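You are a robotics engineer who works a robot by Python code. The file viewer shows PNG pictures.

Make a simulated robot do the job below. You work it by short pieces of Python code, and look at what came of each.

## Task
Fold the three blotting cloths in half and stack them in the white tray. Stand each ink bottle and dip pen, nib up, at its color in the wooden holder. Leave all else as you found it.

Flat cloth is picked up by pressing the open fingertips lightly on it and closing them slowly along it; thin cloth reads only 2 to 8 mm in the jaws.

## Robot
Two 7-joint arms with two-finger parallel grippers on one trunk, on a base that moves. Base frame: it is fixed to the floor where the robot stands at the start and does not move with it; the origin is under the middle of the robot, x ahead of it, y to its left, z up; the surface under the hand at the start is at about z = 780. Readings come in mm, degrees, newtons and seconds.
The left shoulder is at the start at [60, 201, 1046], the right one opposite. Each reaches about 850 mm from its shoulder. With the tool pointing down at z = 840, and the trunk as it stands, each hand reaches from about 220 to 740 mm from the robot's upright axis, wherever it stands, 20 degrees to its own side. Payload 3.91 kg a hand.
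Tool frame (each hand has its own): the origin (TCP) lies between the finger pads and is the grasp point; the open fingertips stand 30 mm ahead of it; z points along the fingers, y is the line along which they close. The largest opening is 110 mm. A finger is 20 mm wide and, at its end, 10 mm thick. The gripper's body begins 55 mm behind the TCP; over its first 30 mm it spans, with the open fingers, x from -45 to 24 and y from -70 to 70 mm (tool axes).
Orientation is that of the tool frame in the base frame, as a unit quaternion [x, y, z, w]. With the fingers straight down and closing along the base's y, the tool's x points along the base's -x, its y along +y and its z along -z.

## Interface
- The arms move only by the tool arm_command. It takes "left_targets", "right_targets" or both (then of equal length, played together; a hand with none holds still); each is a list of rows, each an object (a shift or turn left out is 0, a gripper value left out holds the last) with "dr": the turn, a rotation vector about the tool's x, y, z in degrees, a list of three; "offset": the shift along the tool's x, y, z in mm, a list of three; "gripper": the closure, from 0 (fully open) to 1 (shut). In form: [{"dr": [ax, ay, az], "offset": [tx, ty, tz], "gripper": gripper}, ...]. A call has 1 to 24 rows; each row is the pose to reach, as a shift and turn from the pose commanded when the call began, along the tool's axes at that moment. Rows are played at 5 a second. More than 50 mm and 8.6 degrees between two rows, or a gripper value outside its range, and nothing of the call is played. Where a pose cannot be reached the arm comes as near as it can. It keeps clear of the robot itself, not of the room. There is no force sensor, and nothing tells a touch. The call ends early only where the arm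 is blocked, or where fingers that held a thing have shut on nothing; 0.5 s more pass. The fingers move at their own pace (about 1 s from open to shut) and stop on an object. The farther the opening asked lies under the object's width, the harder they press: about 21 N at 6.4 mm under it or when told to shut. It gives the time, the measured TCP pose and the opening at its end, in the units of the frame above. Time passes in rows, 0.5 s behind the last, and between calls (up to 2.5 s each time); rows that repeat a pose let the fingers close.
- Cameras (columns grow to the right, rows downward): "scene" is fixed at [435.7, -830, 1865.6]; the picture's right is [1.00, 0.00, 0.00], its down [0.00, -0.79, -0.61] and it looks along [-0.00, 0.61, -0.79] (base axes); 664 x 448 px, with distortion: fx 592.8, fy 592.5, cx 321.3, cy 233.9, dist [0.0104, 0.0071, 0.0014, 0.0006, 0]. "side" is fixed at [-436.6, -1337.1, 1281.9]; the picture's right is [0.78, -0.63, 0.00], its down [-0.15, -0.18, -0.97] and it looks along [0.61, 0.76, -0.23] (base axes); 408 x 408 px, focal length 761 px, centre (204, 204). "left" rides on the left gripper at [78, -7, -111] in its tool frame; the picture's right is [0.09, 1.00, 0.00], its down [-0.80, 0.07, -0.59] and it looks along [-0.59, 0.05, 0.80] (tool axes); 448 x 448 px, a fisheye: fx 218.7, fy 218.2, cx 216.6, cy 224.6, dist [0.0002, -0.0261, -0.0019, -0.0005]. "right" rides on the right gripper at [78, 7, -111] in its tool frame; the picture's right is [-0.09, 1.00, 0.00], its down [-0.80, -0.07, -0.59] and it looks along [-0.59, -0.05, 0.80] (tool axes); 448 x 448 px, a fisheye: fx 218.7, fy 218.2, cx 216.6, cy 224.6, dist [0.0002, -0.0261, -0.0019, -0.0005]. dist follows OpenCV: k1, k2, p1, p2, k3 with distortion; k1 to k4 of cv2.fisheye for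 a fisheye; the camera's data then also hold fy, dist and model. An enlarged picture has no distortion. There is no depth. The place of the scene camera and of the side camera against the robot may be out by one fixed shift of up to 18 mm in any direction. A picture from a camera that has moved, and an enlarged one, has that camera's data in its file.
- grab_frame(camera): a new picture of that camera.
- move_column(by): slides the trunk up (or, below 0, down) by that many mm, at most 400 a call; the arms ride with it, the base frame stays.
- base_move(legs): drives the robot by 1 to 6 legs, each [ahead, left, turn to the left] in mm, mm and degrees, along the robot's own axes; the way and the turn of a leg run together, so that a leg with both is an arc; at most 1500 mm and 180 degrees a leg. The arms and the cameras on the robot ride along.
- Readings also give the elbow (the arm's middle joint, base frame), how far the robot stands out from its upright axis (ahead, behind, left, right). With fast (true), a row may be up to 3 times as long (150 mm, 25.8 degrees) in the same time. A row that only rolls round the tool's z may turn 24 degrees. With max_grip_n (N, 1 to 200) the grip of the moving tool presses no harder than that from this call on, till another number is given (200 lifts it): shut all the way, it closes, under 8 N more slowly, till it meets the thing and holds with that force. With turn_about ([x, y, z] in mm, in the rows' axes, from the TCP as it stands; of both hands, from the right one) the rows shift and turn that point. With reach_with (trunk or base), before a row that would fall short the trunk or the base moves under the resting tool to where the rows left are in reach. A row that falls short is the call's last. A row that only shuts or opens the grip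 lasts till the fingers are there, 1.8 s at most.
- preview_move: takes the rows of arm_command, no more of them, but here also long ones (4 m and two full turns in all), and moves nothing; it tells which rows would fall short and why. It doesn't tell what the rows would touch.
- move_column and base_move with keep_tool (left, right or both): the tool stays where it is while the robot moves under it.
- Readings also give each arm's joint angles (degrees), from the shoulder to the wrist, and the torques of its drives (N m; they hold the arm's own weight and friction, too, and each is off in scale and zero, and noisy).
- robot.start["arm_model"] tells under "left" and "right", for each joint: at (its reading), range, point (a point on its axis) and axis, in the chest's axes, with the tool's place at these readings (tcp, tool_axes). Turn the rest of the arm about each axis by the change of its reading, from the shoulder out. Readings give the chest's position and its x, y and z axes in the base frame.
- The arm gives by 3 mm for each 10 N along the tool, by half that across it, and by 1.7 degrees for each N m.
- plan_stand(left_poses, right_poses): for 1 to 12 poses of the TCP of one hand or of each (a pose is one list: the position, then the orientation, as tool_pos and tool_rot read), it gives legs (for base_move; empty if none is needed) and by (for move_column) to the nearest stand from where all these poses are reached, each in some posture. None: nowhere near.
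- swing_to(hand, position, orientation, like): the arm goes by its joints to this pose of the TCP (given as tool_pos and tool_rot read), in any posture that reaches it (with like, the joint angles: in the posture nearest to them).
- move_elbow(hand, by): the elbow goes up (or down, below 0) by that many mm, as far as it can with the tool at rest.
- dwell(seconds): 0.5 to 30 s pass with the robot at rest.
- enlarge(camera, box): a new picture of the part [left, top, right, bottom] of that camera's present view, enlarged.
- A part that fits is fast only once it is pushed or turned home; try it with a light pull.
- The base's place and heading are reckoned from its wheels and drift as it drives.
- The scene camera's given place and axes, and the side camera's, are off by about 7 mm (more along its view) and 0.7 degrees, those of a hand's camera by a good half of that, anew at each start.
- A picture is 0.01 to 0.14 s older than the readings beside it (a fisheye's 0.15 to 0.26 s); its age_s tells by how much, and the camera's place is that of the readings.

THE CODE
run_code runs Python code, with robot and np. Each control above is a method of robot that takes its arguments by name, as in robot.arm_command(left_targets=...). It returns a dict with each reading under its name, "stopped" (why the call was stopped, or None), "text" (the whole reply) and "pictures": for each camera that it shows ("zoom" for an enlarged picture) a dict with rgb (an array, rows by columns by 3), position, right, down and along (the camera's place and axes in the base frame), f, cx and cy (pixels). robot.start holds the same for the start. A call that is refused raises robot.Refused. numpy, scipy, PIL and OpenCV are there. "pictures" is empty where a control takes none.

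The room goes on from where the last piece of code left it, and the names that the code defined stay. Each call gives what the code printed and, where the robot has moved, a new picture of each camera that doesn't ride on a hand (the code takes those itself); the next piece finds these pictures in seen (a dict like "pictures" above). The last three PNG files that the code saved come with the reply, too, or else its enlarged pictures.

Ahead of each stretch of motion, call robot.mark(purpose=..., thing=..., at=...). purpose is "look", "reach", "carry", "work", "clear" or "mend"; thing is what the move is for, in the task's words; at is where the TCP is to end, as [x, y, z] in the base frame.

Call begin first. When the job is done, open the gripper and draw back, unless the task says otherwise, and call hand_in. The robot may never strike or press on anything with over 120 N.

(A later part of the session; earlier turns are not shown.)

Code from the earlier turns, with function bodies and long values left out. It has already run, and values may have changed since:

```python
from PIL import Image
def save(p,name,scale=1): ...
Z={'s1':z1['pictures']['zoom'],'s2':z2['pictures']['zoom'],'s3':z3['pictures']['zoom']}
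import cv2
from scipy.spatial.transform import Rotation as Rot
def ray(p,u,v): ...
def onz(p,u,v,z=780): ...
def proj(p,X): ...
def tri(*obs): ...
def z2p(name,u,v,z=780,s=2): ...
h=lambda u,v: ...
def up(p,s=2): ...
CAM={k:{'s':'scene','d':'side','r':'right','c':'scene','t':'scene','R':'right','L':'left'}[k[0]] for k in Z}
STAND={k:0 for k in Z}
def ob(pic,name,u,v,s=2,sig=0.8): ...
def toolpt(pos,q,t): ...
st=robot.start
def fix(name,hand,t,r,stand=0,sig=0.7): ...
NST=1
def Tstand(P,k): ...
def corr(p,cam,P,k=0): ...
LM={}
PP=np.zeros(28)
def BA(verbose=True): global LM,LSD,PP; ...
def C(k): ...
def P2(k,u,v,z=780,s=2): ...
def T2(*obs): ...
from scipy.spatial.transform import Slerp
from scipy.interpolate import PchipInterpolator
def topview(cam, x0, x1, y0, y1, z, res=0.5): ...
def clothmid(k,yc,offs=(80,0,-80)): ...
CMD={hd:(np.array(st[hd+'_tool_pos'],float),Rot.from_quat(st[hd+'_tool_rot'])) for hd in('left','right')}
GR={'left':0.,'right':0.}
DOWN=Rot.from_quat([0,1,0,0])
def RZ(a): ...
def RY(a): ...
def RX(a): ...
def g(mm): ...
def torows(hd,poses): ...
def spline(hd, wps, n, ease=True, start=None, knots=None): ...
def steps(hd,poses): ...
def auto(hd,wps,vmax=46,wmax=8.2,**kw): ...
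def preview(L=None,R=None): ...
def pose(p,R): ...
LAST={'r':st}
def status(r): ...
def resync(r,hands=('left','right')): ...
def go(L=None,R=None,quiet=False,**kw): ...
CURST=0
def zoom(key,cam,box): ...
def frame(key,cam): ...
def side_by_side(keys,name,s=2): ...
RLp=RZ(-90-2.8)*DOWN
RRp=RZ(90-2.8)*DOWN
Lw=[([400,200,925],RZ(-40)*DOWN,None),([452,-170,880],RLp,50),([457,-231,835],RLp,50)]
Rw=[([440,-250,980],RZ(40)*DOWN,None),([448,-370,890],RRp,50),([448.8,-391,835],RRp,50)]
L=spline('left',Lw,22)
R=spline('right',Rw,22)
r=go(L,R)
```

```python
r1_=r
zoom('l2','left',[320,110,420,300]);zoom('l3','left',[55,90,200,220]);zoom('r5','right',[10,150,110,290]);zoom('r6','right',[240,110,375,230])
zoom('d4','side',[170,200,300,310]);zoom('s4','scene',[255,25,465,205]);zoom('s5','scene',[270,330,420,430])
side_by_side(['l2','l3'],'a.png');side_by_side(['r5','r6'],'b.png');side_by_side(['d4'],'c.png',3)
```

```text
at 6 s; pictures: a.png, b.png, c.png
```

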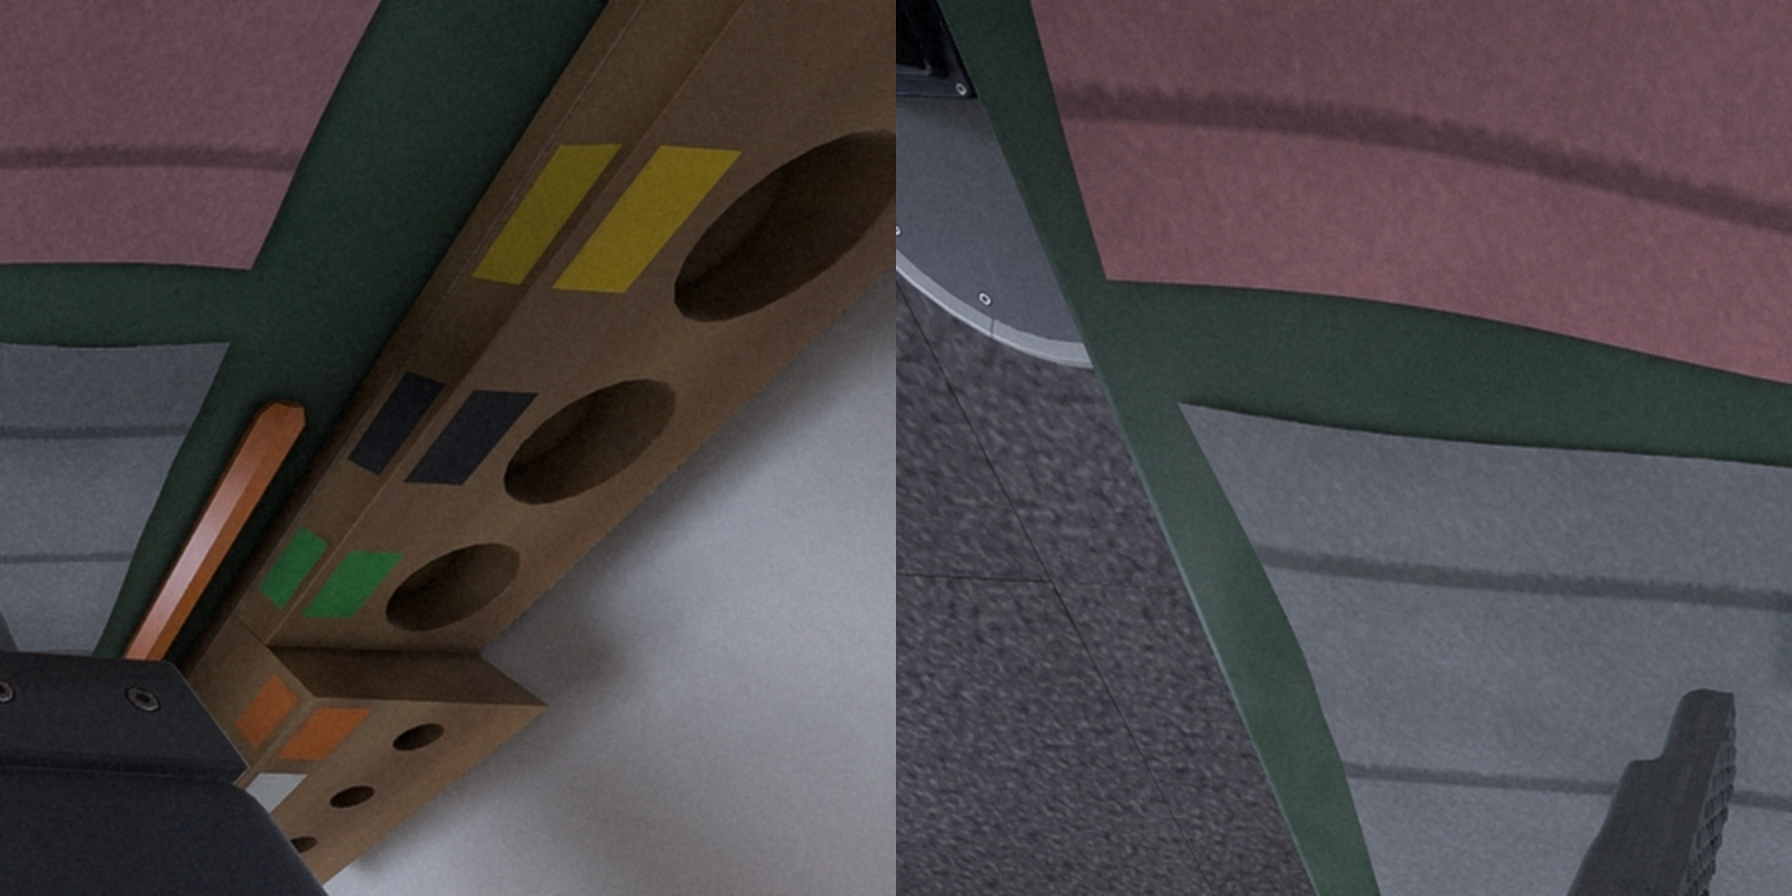

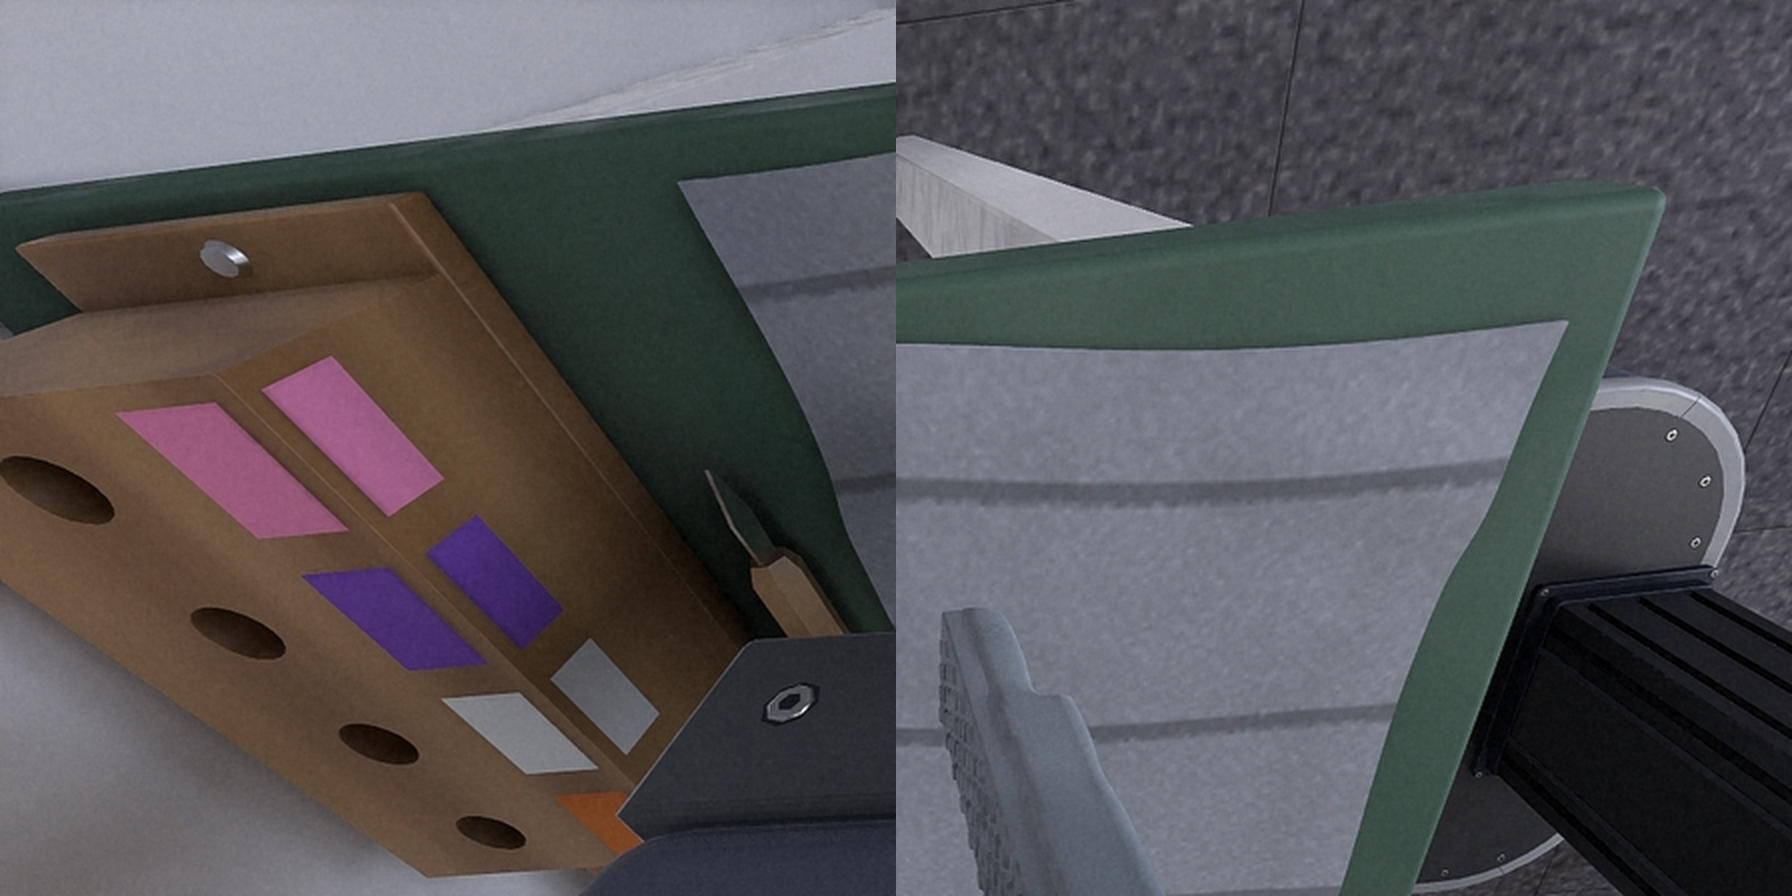

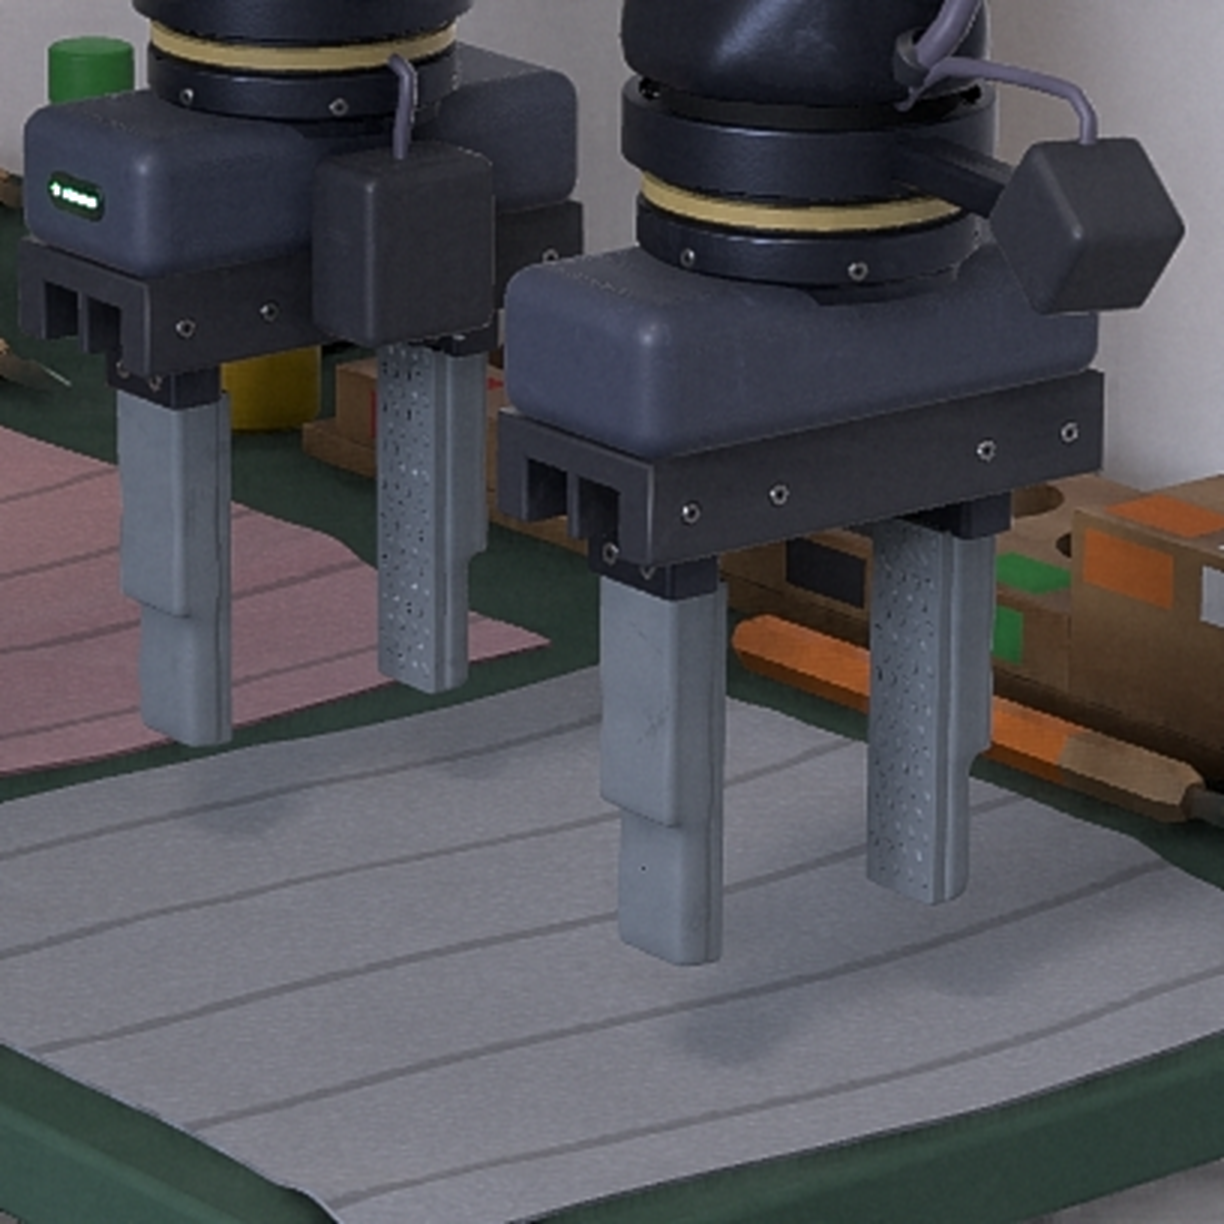

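```python
def qc(q):
    a,b,c,d=[np.array([x,y,1.]) for x,y in q]; p=np.cross(np.cross(a,c),np.cross(b,d)); return p[0]/p[2],p[1]/p[2]
ob('l2','p_fr',251,270);ob('l2','g_fl',230,342)
ob('l2','lab_yellow',*qc([(659,145),(742,151),(626,293),(553,288)]));ob('l2','lab_black',*qc([(469,391),(538,393),(468,486),(404,482)]))
ob('l2','lab_green',*qc([(350,551),(403,554),(354,618),(304,616)]));ob('l2','lab_orange',*qc([(319,708),(373,709),(324,760),(277,759)]))
ob('l2','hole_orange',418,737);ob('l2','hole_white',352,796)
ob('l3','p_nr',1107-896,279);ob('l3','g_nl',1180-896,403)
ob('r5','g_fr',678,183);ob('r6','g_nr',1568-896,321)
ob('r5','lab_pink',*qc([(116,413),(217,403),(348,530),(259,539)]));ob('r5','lab_purple',*qc([(302,576),(388,568),(487,664),(409,670)]));ob('r5','lab_white',*qc([(441,699),(519,692),(597,769),(527,774)]))
for n,q in [('pink',(57,490.5)),('purple',(238.5,633)),('white',(379,744)),('orange',(491,832))]: ob('r5','hole_'+n,*q)
for n,q in [('orange',[(299,96),(333,96),(337,142),(302,143)]),('white',[(305,159),(340,159),(344,207),(308,207)]),('purple',[(311,224),(346,224),(351,275),(314,275)]),('pink',[(317,292),(353,292),(358,345),(320,345)])]: ob('s3','lab_'+n,*qc(q),s=1)
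fix('f1R','right',[0,-25,30],r1_); ob('d4','f1R',900,890.5,s=3)
fix('f1L','left',[0,25,30],r1_); ob('d4','f1L',405.5,682,s=3)
BA()
for n in LM: print(n,LM[n],LSD[n])
```

```text
scene [ 0.18  1.13 -7.35  0.06  0.07  0.36]
side [-0.81  1.86  4.64 -0.22 -0.11  0.14]
left [-1.36  0.67 -5.97  0.1  -0.22  0.12]
right [-0.24 -0.79 -0.94  0.11  0.39 -0.27]
shift [ 1.12 -5.99 -7.33] cloth z 780.9 +- 0.6 stands [] rms 0.38
b_fl [591.2 345.5 780.9] [1.  1.5 0.7]
b_fr [581.2  97.2 780.8] [0.9 1.2 0.7]
b_nl [338.7 358.1 780.8] [1.5 1.6 0.7]
b_nr [330.5 109.  780.9] [0.6 0.9 0.7]
cap_black [699.8  68.1 847.5] [0.9 1.3 1.2]
cap_blue [637.6 257.  847.7] [1.  1.6 1.2]
cap_green [682.8 141.7 847.5] [0.9 1.4 1.2]
cap_red [635.5 321.5 847.6] [1.  1.8 1.3]
cap_yellow [641.2  20.5 847.8] [0.8 1.2 1. ]
f0Lo [316.1 425.3 908.8] [0.6 0.7 0.7]
f0Ri [ 432.8  -46.4 1000.8] [0.6 0.7 0.5]
f0Rj [ 433.  -156.9 1000.9] [0.6 0.6 0.7]
f0Ro [ 433.2 -166.6 1001.1] [0.5 0.6 0.5]
f1L [ 481.6 -232.7  805.9] [0.6 0.6 0.5]
f1R [ 473.  -392.5  805.7] [0.6 0.6 0.6]
g_fl [ 579.8 -189.6  780.8] [0.5 0.5 0.7]
g_fr [ 570.2 -437.7  780.7] [0.5 0.5 0.7]
g_nl [ 328.6 -177.2  780.8] [0.5 0.5 0.7]
g_nr [ 318.5 -425.4  780.8] [0.6 0.5 0.7]
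hole_black [ 674.1 -207.6  805. ] [0.6 0.7 0.9]
hole_blue [ 676.4 -105.3  803.8] [0.8 1.2 1.7]
hole_orange [ 672.1 -304.4  829.3] [0.5 0.6 0.8]
hole_pink [ 670.  -412.1  829. ] [0.6 0.6 0.8]
hole_purple [ 670.7 -376.2  829. ] [0.7 0.7 0.8]
hole_red [677.2 -54.9 805. ] [0.7 0.9 1. ]
hole_white [ 671.6 -340.3  829. ] [0.6 0.6 0.8]
hole_yellow [ 675.4 -156.4  804.6] [0.7 0.8 1. ]
lab_black [ 639.3 -206.8  805.6] [0.5 0.5 0.8]
lab_blue [ 641.6 -105.2  805.7] [0.6 0.7 0.9]
lab_green [ 638.  -257.6  805.9] [0.5 0.6 0.8]
lab_orange [ 637.3 -303.7  830.1] [0.6 0.7 0.9]
lab_pink [ 634.9 -411.   829.4] [0.6 0.6 0.8]
lab_purple [ 635.8 -375.1  829.6] [0.6 0.6 0.8]
lab_red [642.6 -54.3 805.7] [0.6 0.7 0.9]
lab_white [ 636.7 -339.1  829.6] [0.6 0.7 0.8]
lab_yellow [ 640.3 -156.1  805.7] [0.6 0.5 0.8]
p_fl [586.   78.2 780.9] [0.9 1.2 0.7]
p_fr [ 575.8 -170.8  781. ] [0.5 0.5 0.7]
p_nl [334.2  89.9 780.9] [0.6 0.9 0.7]
p_nr [ 324.9 -158.6  781. ] [0.5 0.5 0.6]
at 6 s; pictures: none, as the robot has not moved
```

```python
def line(hd,p,R=None,op=None,n=4,ease=True,start=None): return spline(hd,[(p,R,op)],n,ease=ease,start=start)
L=[(np.array([457.5,-231,z]),RLp,g(50)) for z in (824,815,810.5,808.3)]
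R=[(np.array([449.3,-391,z]),RRp,g(50)) for z in (824,815,810.5,808.3)]
r=go(L,R)
```

```text
t 6.5 stopped None base [-0.2, 2.4, 0.1] chest z 1046.3
  left [ 456.5 -231.8  811.3] err [-1.  -0.8  3. ] rot err [-0.  -0.2  0. ] open 49.9 elbow [337.0, 32.0, 1140.0] 
     q [-34.6, 85.0, 24.6, 51.7, -44.3, 66.7, -26.6] tau [-3.83, -16.78, 2.67, -3.34, -0.05, -0.19, -0.09]
  right [ 448.5 -391.9  811.2] err [-0.8 -0.9  2.9] rot err [0.  0.2 0. ] open 50.3 elbow [261.0, -360.0, 1267.0] 
     q [20.0, 39.4, -8.2, 96.9, -21.7, 37.0, -96.6] tau [-3.81, -10.21, 0.71, -1.72, -0.14, -0.1, -0.05]
at 7 s; pictures: scene, side
```

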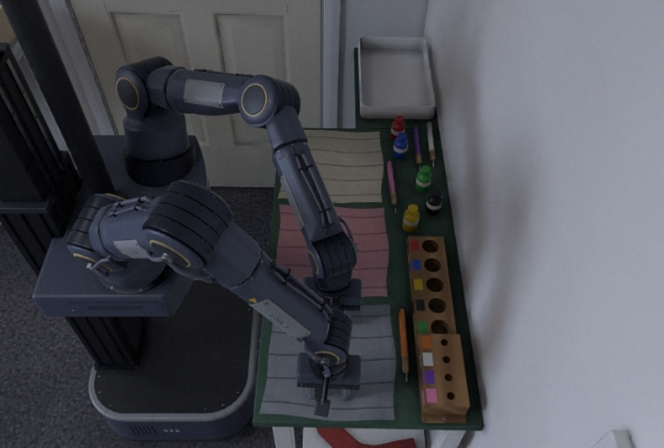

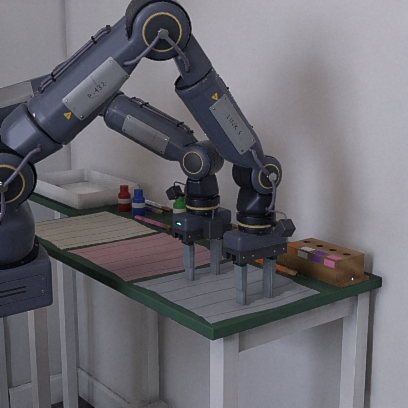

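```python
robot.mark(purpose='work',thing='grey blotting cloth',at=[457,-231,811])
def hold(hd,ops): return [(CMD[hd][0],CMD[hd][1],g(o)) for o in ops]
ops=[44,38,32,26,20,14,7,0]
r=go(hold('left',ops),hold('right',ops))
frame('L2','left');frame('R2','right');side_by_side(['L2','R2'],'a.png')
zoom('t','side',[150,220,330,335]);side_by_side(['t'],'b.png',3)
```

```text
t 15.7 stopped None base [-0.2, 2.4, 0.1] chest z 1046.1
  left [ 457.  -232.   811.2] err [-0.5 -1.   2.9] rot err [-0.3  0.   0. ] open 2.7 elbow [338.0, 33.0, 1139.0] 
     q [-34.4, 85.0, 24.7, 51.6, -44.1, 66.6, -26.9] tau [-3.59, -18.26, 2.29, -3.47, -0.34, 0.15, -0.05]
  right [ 448.7 -391.9  811.2] err [-0.6 -0.9  2.9] rot err [ 0.2 -0.   0. ] open 5.1 elbow [261.0, -360.0, 1266.0] 
     q [20.2, 39.4, -8.0, 96.8, -21.5, 37.0, -96.7] tau [-4.3, -10.84, 0.64, -1.82, -0.09, -0.15, -0.05]
at 16 s; pictures: scene, side, a.png, b.png
```

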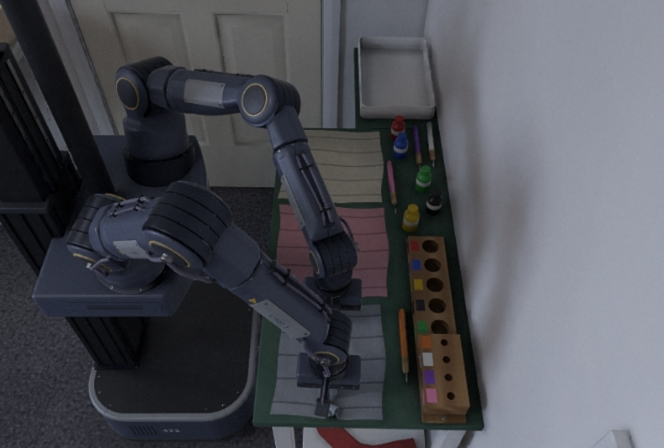

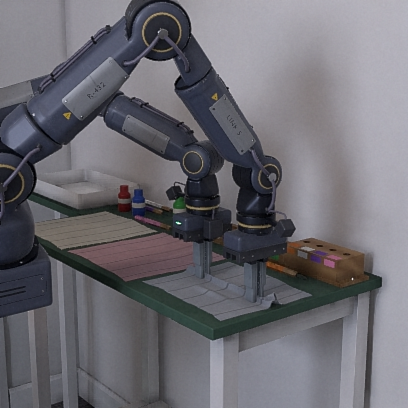

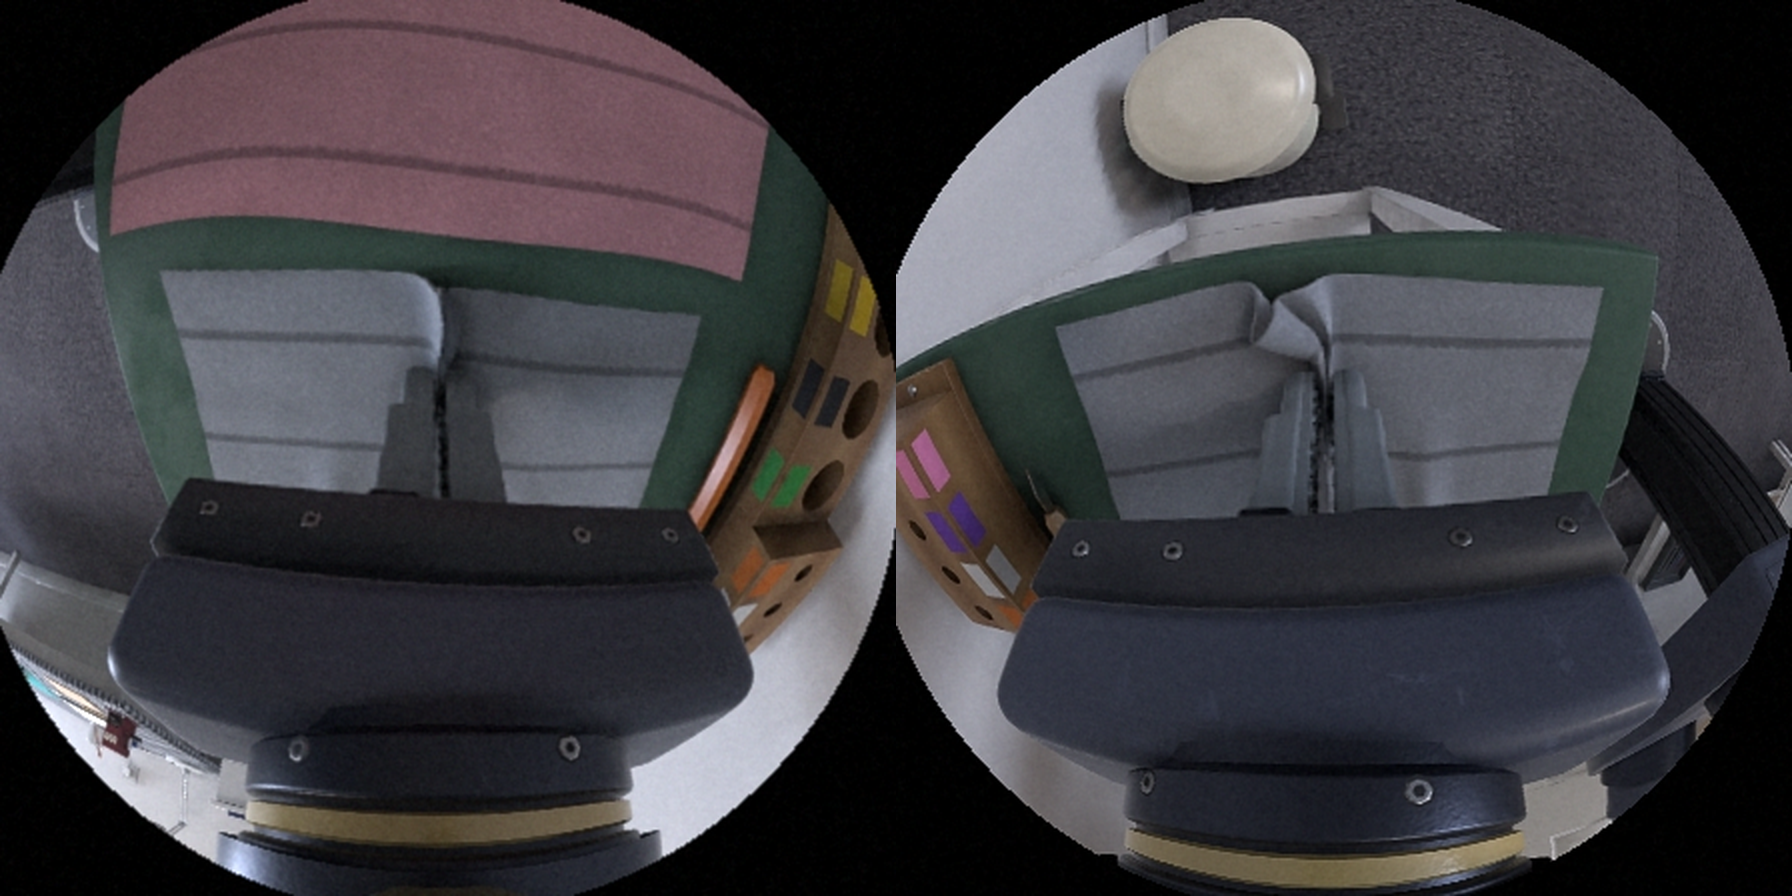

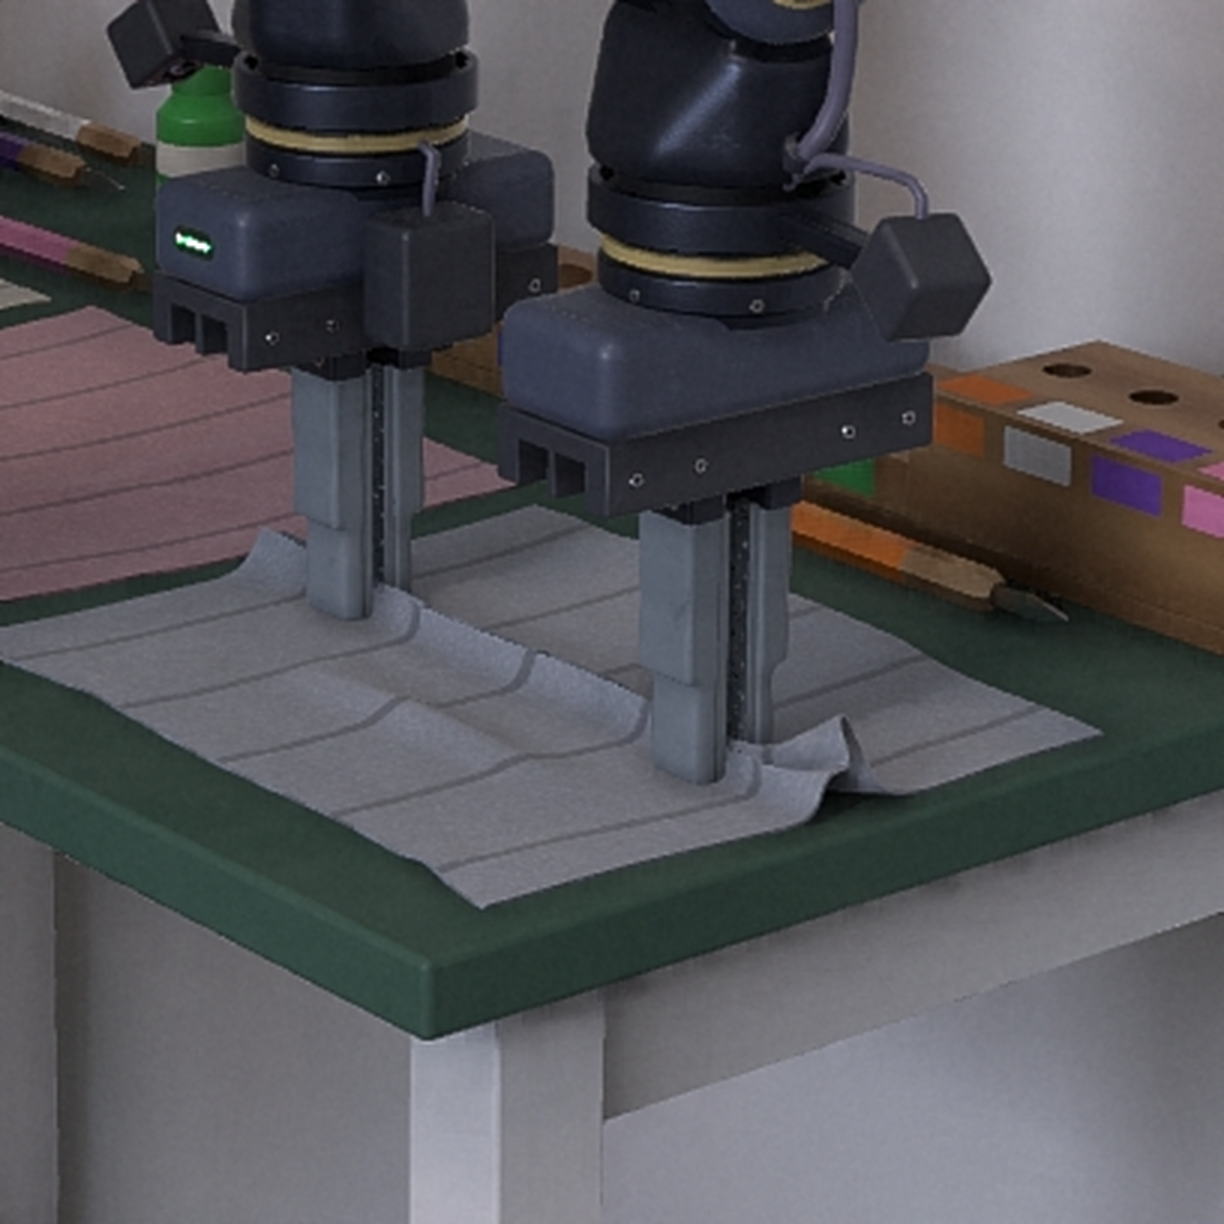

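```python
robot.mark(purpose='work',thing='grey blotting cloth',at=[457,-231,985])
L=line('left',[457.5,-230,985],n=10);R=line('right',[449.3,-392,985],n=10)
r=go(L,R)
frame('L2','left');frame('R2','right');side_by_side(['L2','R2'],'a.png')
zoom('t','side',[150,140,330,320]);side_by_side(['t'],'b.png',3)
zoom('t2','scene',[250,270,420,430]);side_by_side(['t2'],'c.png',2)
```

```text
t 18.1 stopped None base [-0.2, 2.4, 0.1] chest z 1046.1
  left [ 456.5 -231.2  985.7] err [-1.  -1.2  0.7] rot err [ 0.2 -0.   0. ] open 2.7 elbow [308.0, 45.0, 1214.0] 
     q [-39.6, 72.0, 27.3, 44.3, -38.1, 85.9, -30.7] tau [-3.84, -19.29, 2.52, -4.9, -0.28, 0.37, -0.04]
  right [ 448.3 -392.4  986. ] err [-1.  -0.4  1. ] rot err [0.2 0.1 0. ] open 2.7 elbow [173.0, -338.0, 1334.0] 
     q [14.9, 20.3, -4.6, 91.3, -19.2, 63.2, -98.4] tau [-3.62, -10.25, 0.85, -4.61, -0.55, -0.14, -0.01]
at 19 s; pictures: scene, side, a.png, b.png, c.png
```

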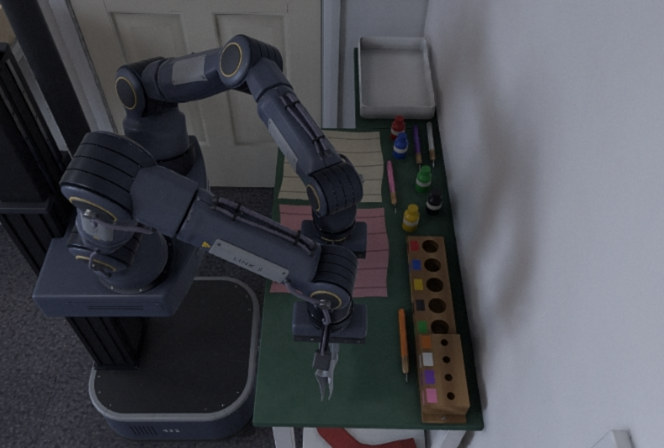

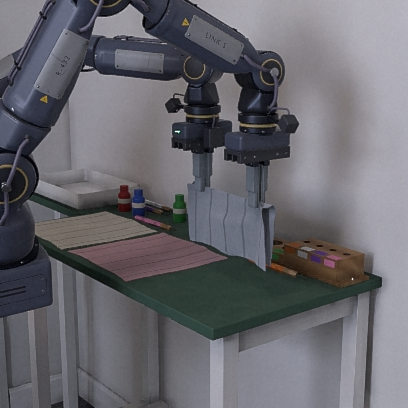

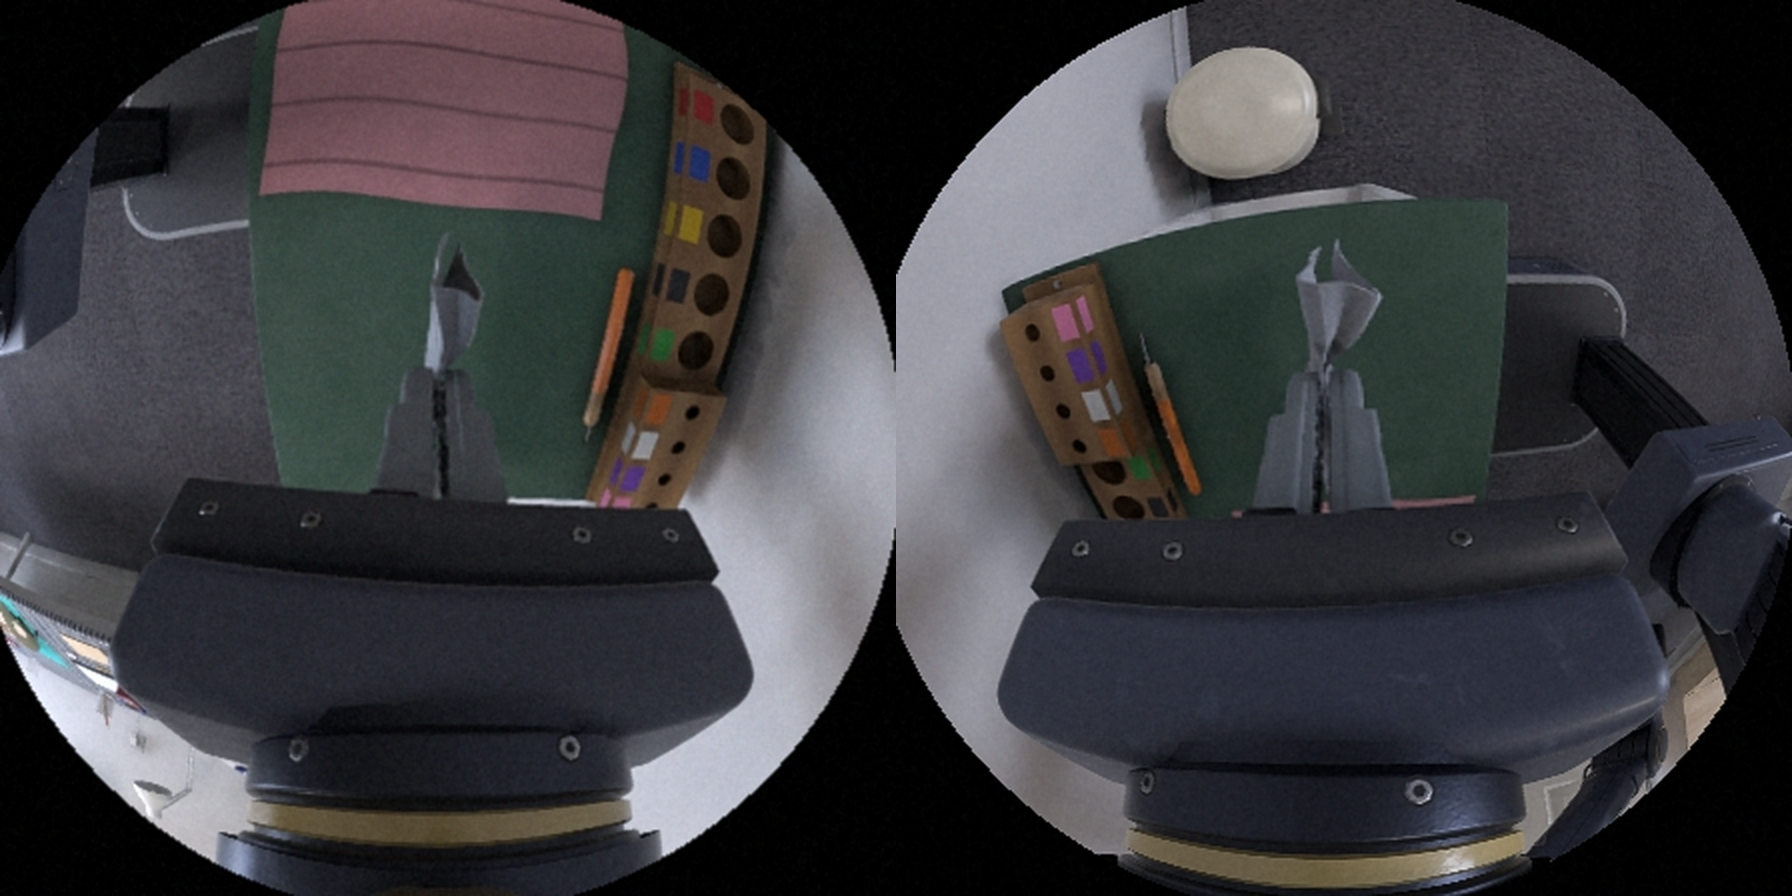

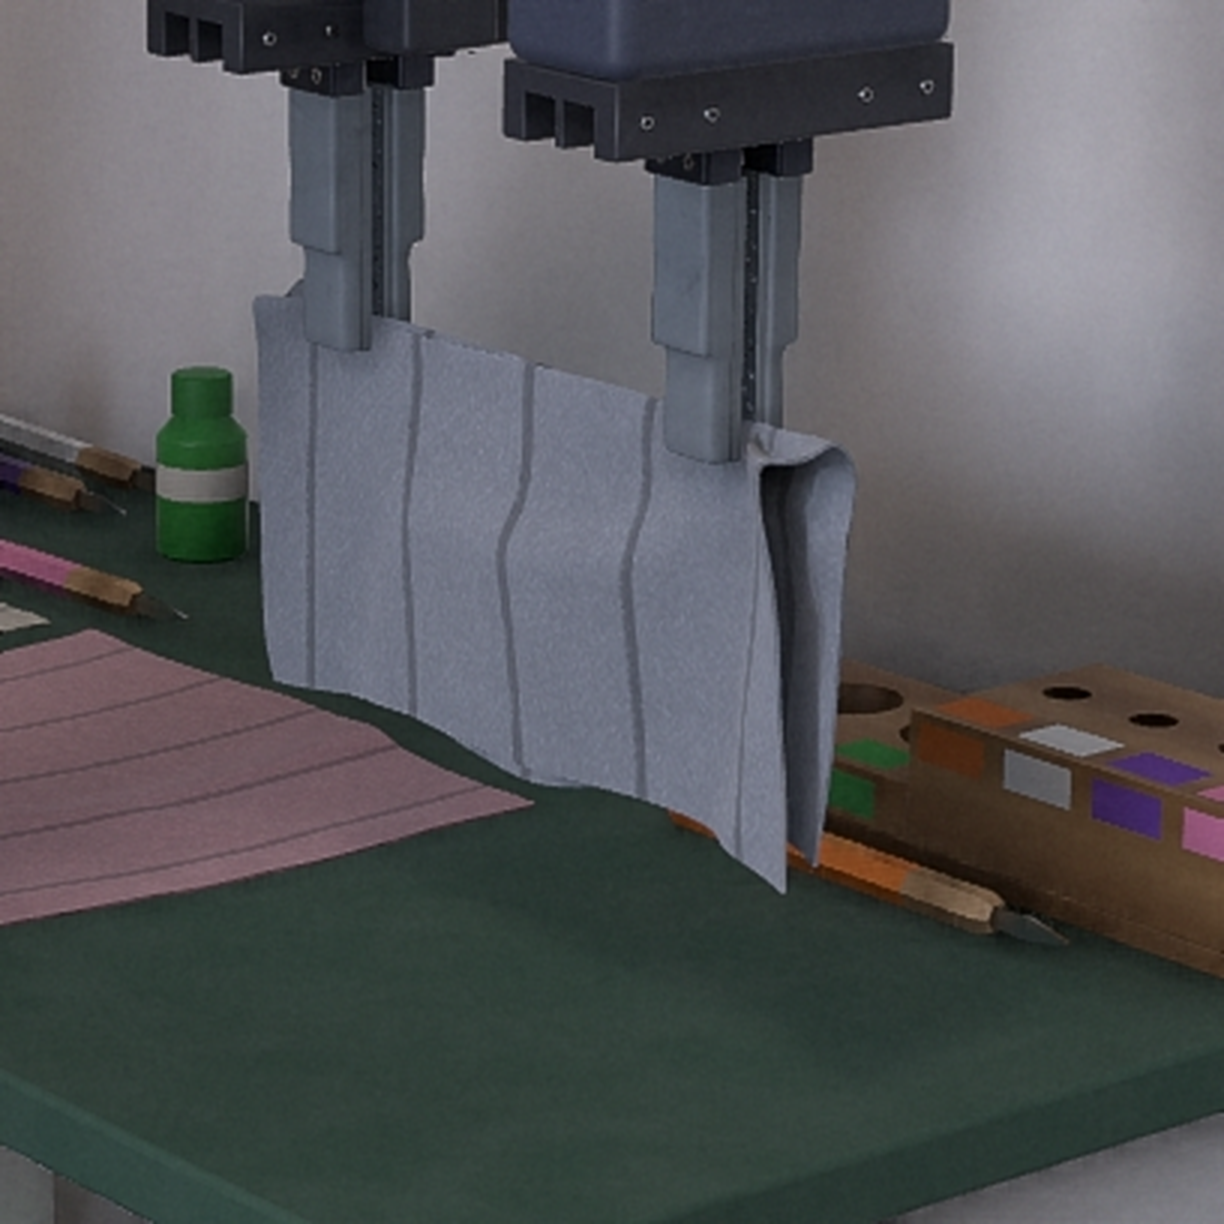

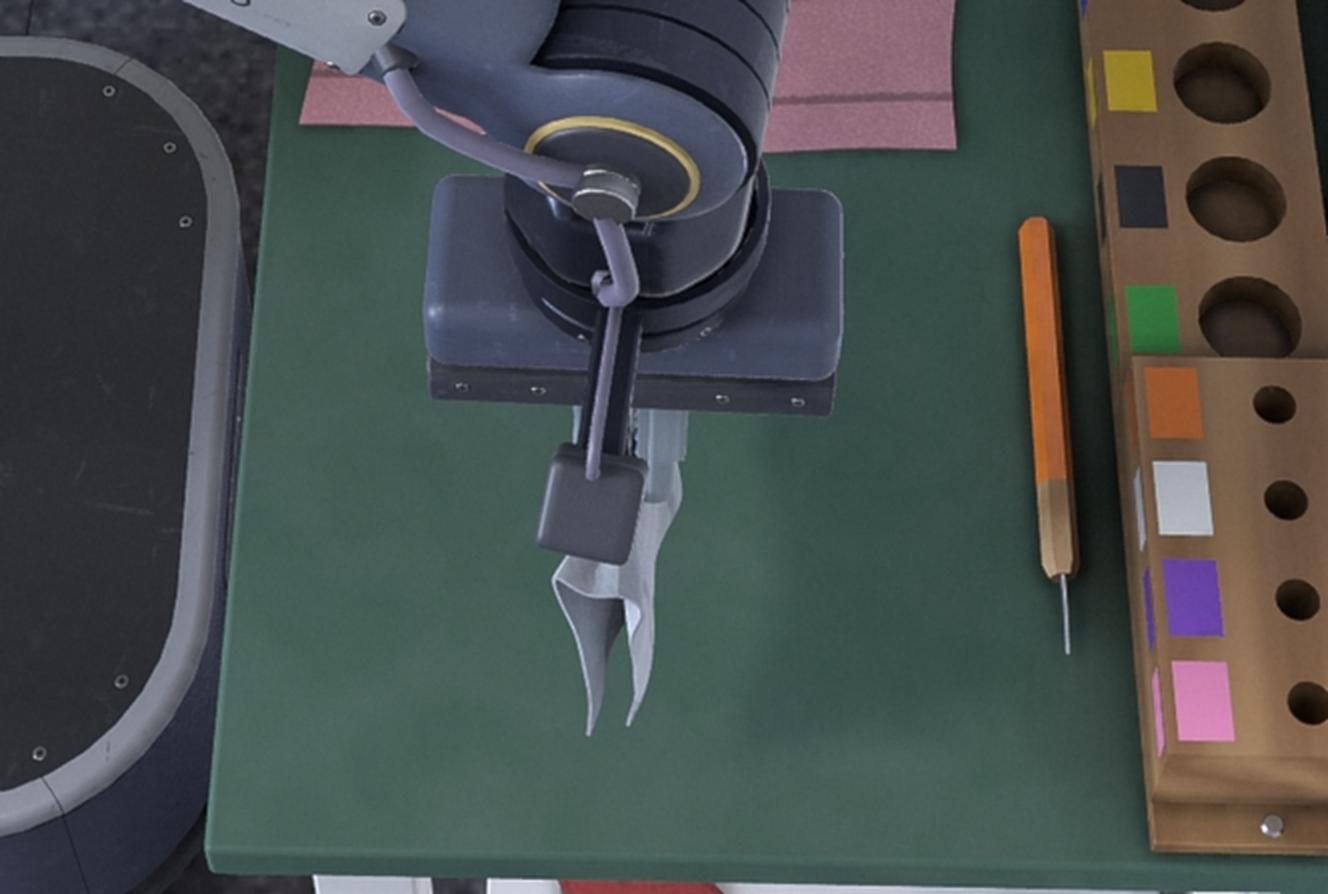

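```python
print(T2(('t',785,891,3),('t2',590,735,2)),T2(('t',817,866,3),('t2',629,725,2)))
o,d=ray(C('t'),272/3,680/3); print('left low corner',o+d*(457-o[0])/d[0])
o,d=ray(C('t'),525/3,778/3); print('mid low',o+d*(453-o[0])/d[0])
robot.mark(purpose='carry',thing='grey blotting cloth',at=[690,633,960])
before={hd:(np.array(r[hd+'_tool_pos']),Rot.from_quat(r[hd+'_tool_rot'])) for hd in CMD}
def drive(legs):
    global CURST,NST
    r0=LAST['r']; b={hd:(np.array(r0[hd+'_tool_pos']),Rot.from_quat(r0[hd+'_tool_rot'])) for hd in CMD}
    r=robot.base_move(legs=legs)
    # carry the commanded poses along with the measured ones
    for hd in CMD:
        p=np.array(r[hd+'_tool_pos']);R=Rot.from_quat(r[hd+'_tool_rot']); D=R*b[hd][1].inv()
        CMD[hd]=(p+D.apply(CMD[hd][0]-b[hd][0]),D*CMD[hd][1])
    CURST+=1;NST+=1
    status(r); return r
r=drive([[10,420,0]])
print(r['stands out'])
```

```text
(array([ 435.7, -430.5,  849.6]), [0.0, 0.0]) (array([ 448.1, -428.9,  853.3]), [0.2, 0.2])
left low corner [ 457.  -190.6  847.5]
mid low [ 453.  -308.8  846.8]
t 21.7 stopped None base [5.1, 424.6, 0.4] chest z 1046.1
  left [465.8 190.6 985.5] err [-1.  -1.2  0.7] rot err [ 0.2 -0.   0. ] open 2.7 elbow [316.0, 466.0, 1214.0] 
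     q [-39.7, 72.2, 27.3, 43.9, -38.2, 86.1, -30.7] tau [-3.88, -19.57, 2.28, -5.02, -0.26, 0.36, -0.09]
  right [458.3  29.6 985.2] err [-1.  -0.4  1. ] rot err [0.2 0.1 0. ] open 2.7 elbow [183.0, 84.0, 1334.0] 
     q [15.0, 20.3, -4.6, 91.3, -19.2, 63.1, -98.5] tau [-3.75, -10.4, 1.21, -4.63, -0.31, -0.08, -0.03]
[510.0, 290.0, 300.0, 500.0]
at 22 s; pictures: scene, side
```

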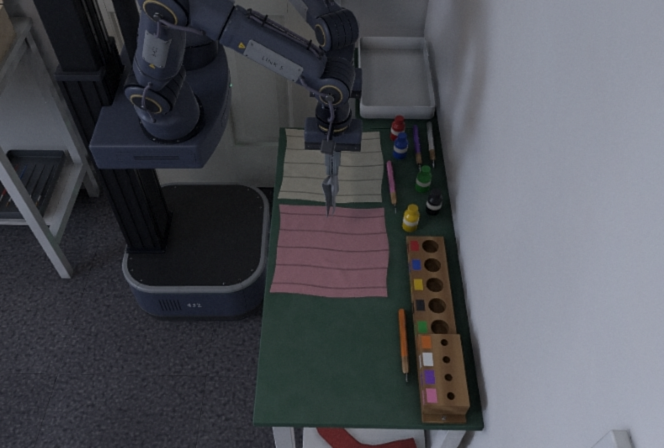

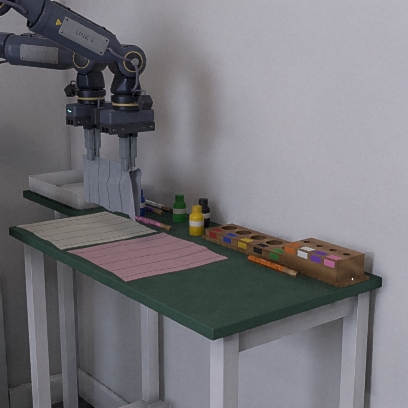

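```python
r2_=r
from PIL import ImageDraw
def zoom_at(key,cam,pts,marg=18,base=None):
    if base is None: frame('_f'+cam,cam); base='_f'+cam
    c=corr(Z[base],cam,np.r_[PP,np.zeros(30)],CURST) if CURST>(len(PP)-28)//3 else corr(Z[base],cam,PP,CURST)
    uv=np.array([proj(c,p) for p in pts]); H,W=Z[base]['rgb'].shape[:2]
    box=[max(0,uv[:,0].min()-marg),max(0,uv[:,1].min()-marg),min(W,uv[:,0].max()+marg),min(H,uv[:,1].max()+marg)]
    return zoom(key,cam,box)
PP=np.r_[PP,np.zeros(28+3*(NST-1)-len(PP))]
def overlay(key,pts,s=2,col=(0,255,255),im=None,rad=4):
    im=up(Z[key],s) if im is None else im; d=ImageDraw.Draw(im)
    for p in pts:
        u,v=proj(C(key),p)*s; d.ellipse([u-rad,v-rad,u+rad,v+rad],outline=col)
    return im
def paste(ims,name):
    im=Image.new('RGB',(sum(i.width for i in ims),max(i.height for i in ims))); x=0
    for i in ims: im.paste(i,(x,0)); x+=i.width
    im.save(name)
zoom_at('l4','left',[LM['b_nl'],LM['b_fl'],LM['b_nr'],LM['b_fr']])
zoom_at('r7','right',[LM['p_nr'],LM['p_fr'],LM['lab_red'],LM['lab_green'],LM['p_nl']])
paste([overlay('l4',LM.values()),overlay('r7',LM.values())],'a.png')
zoom('d5','side',[65,120,165,220]);side_by_side(['d5'],'b.png',2)
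```

```text
at 23 s; pictures: a.png, b.png
```

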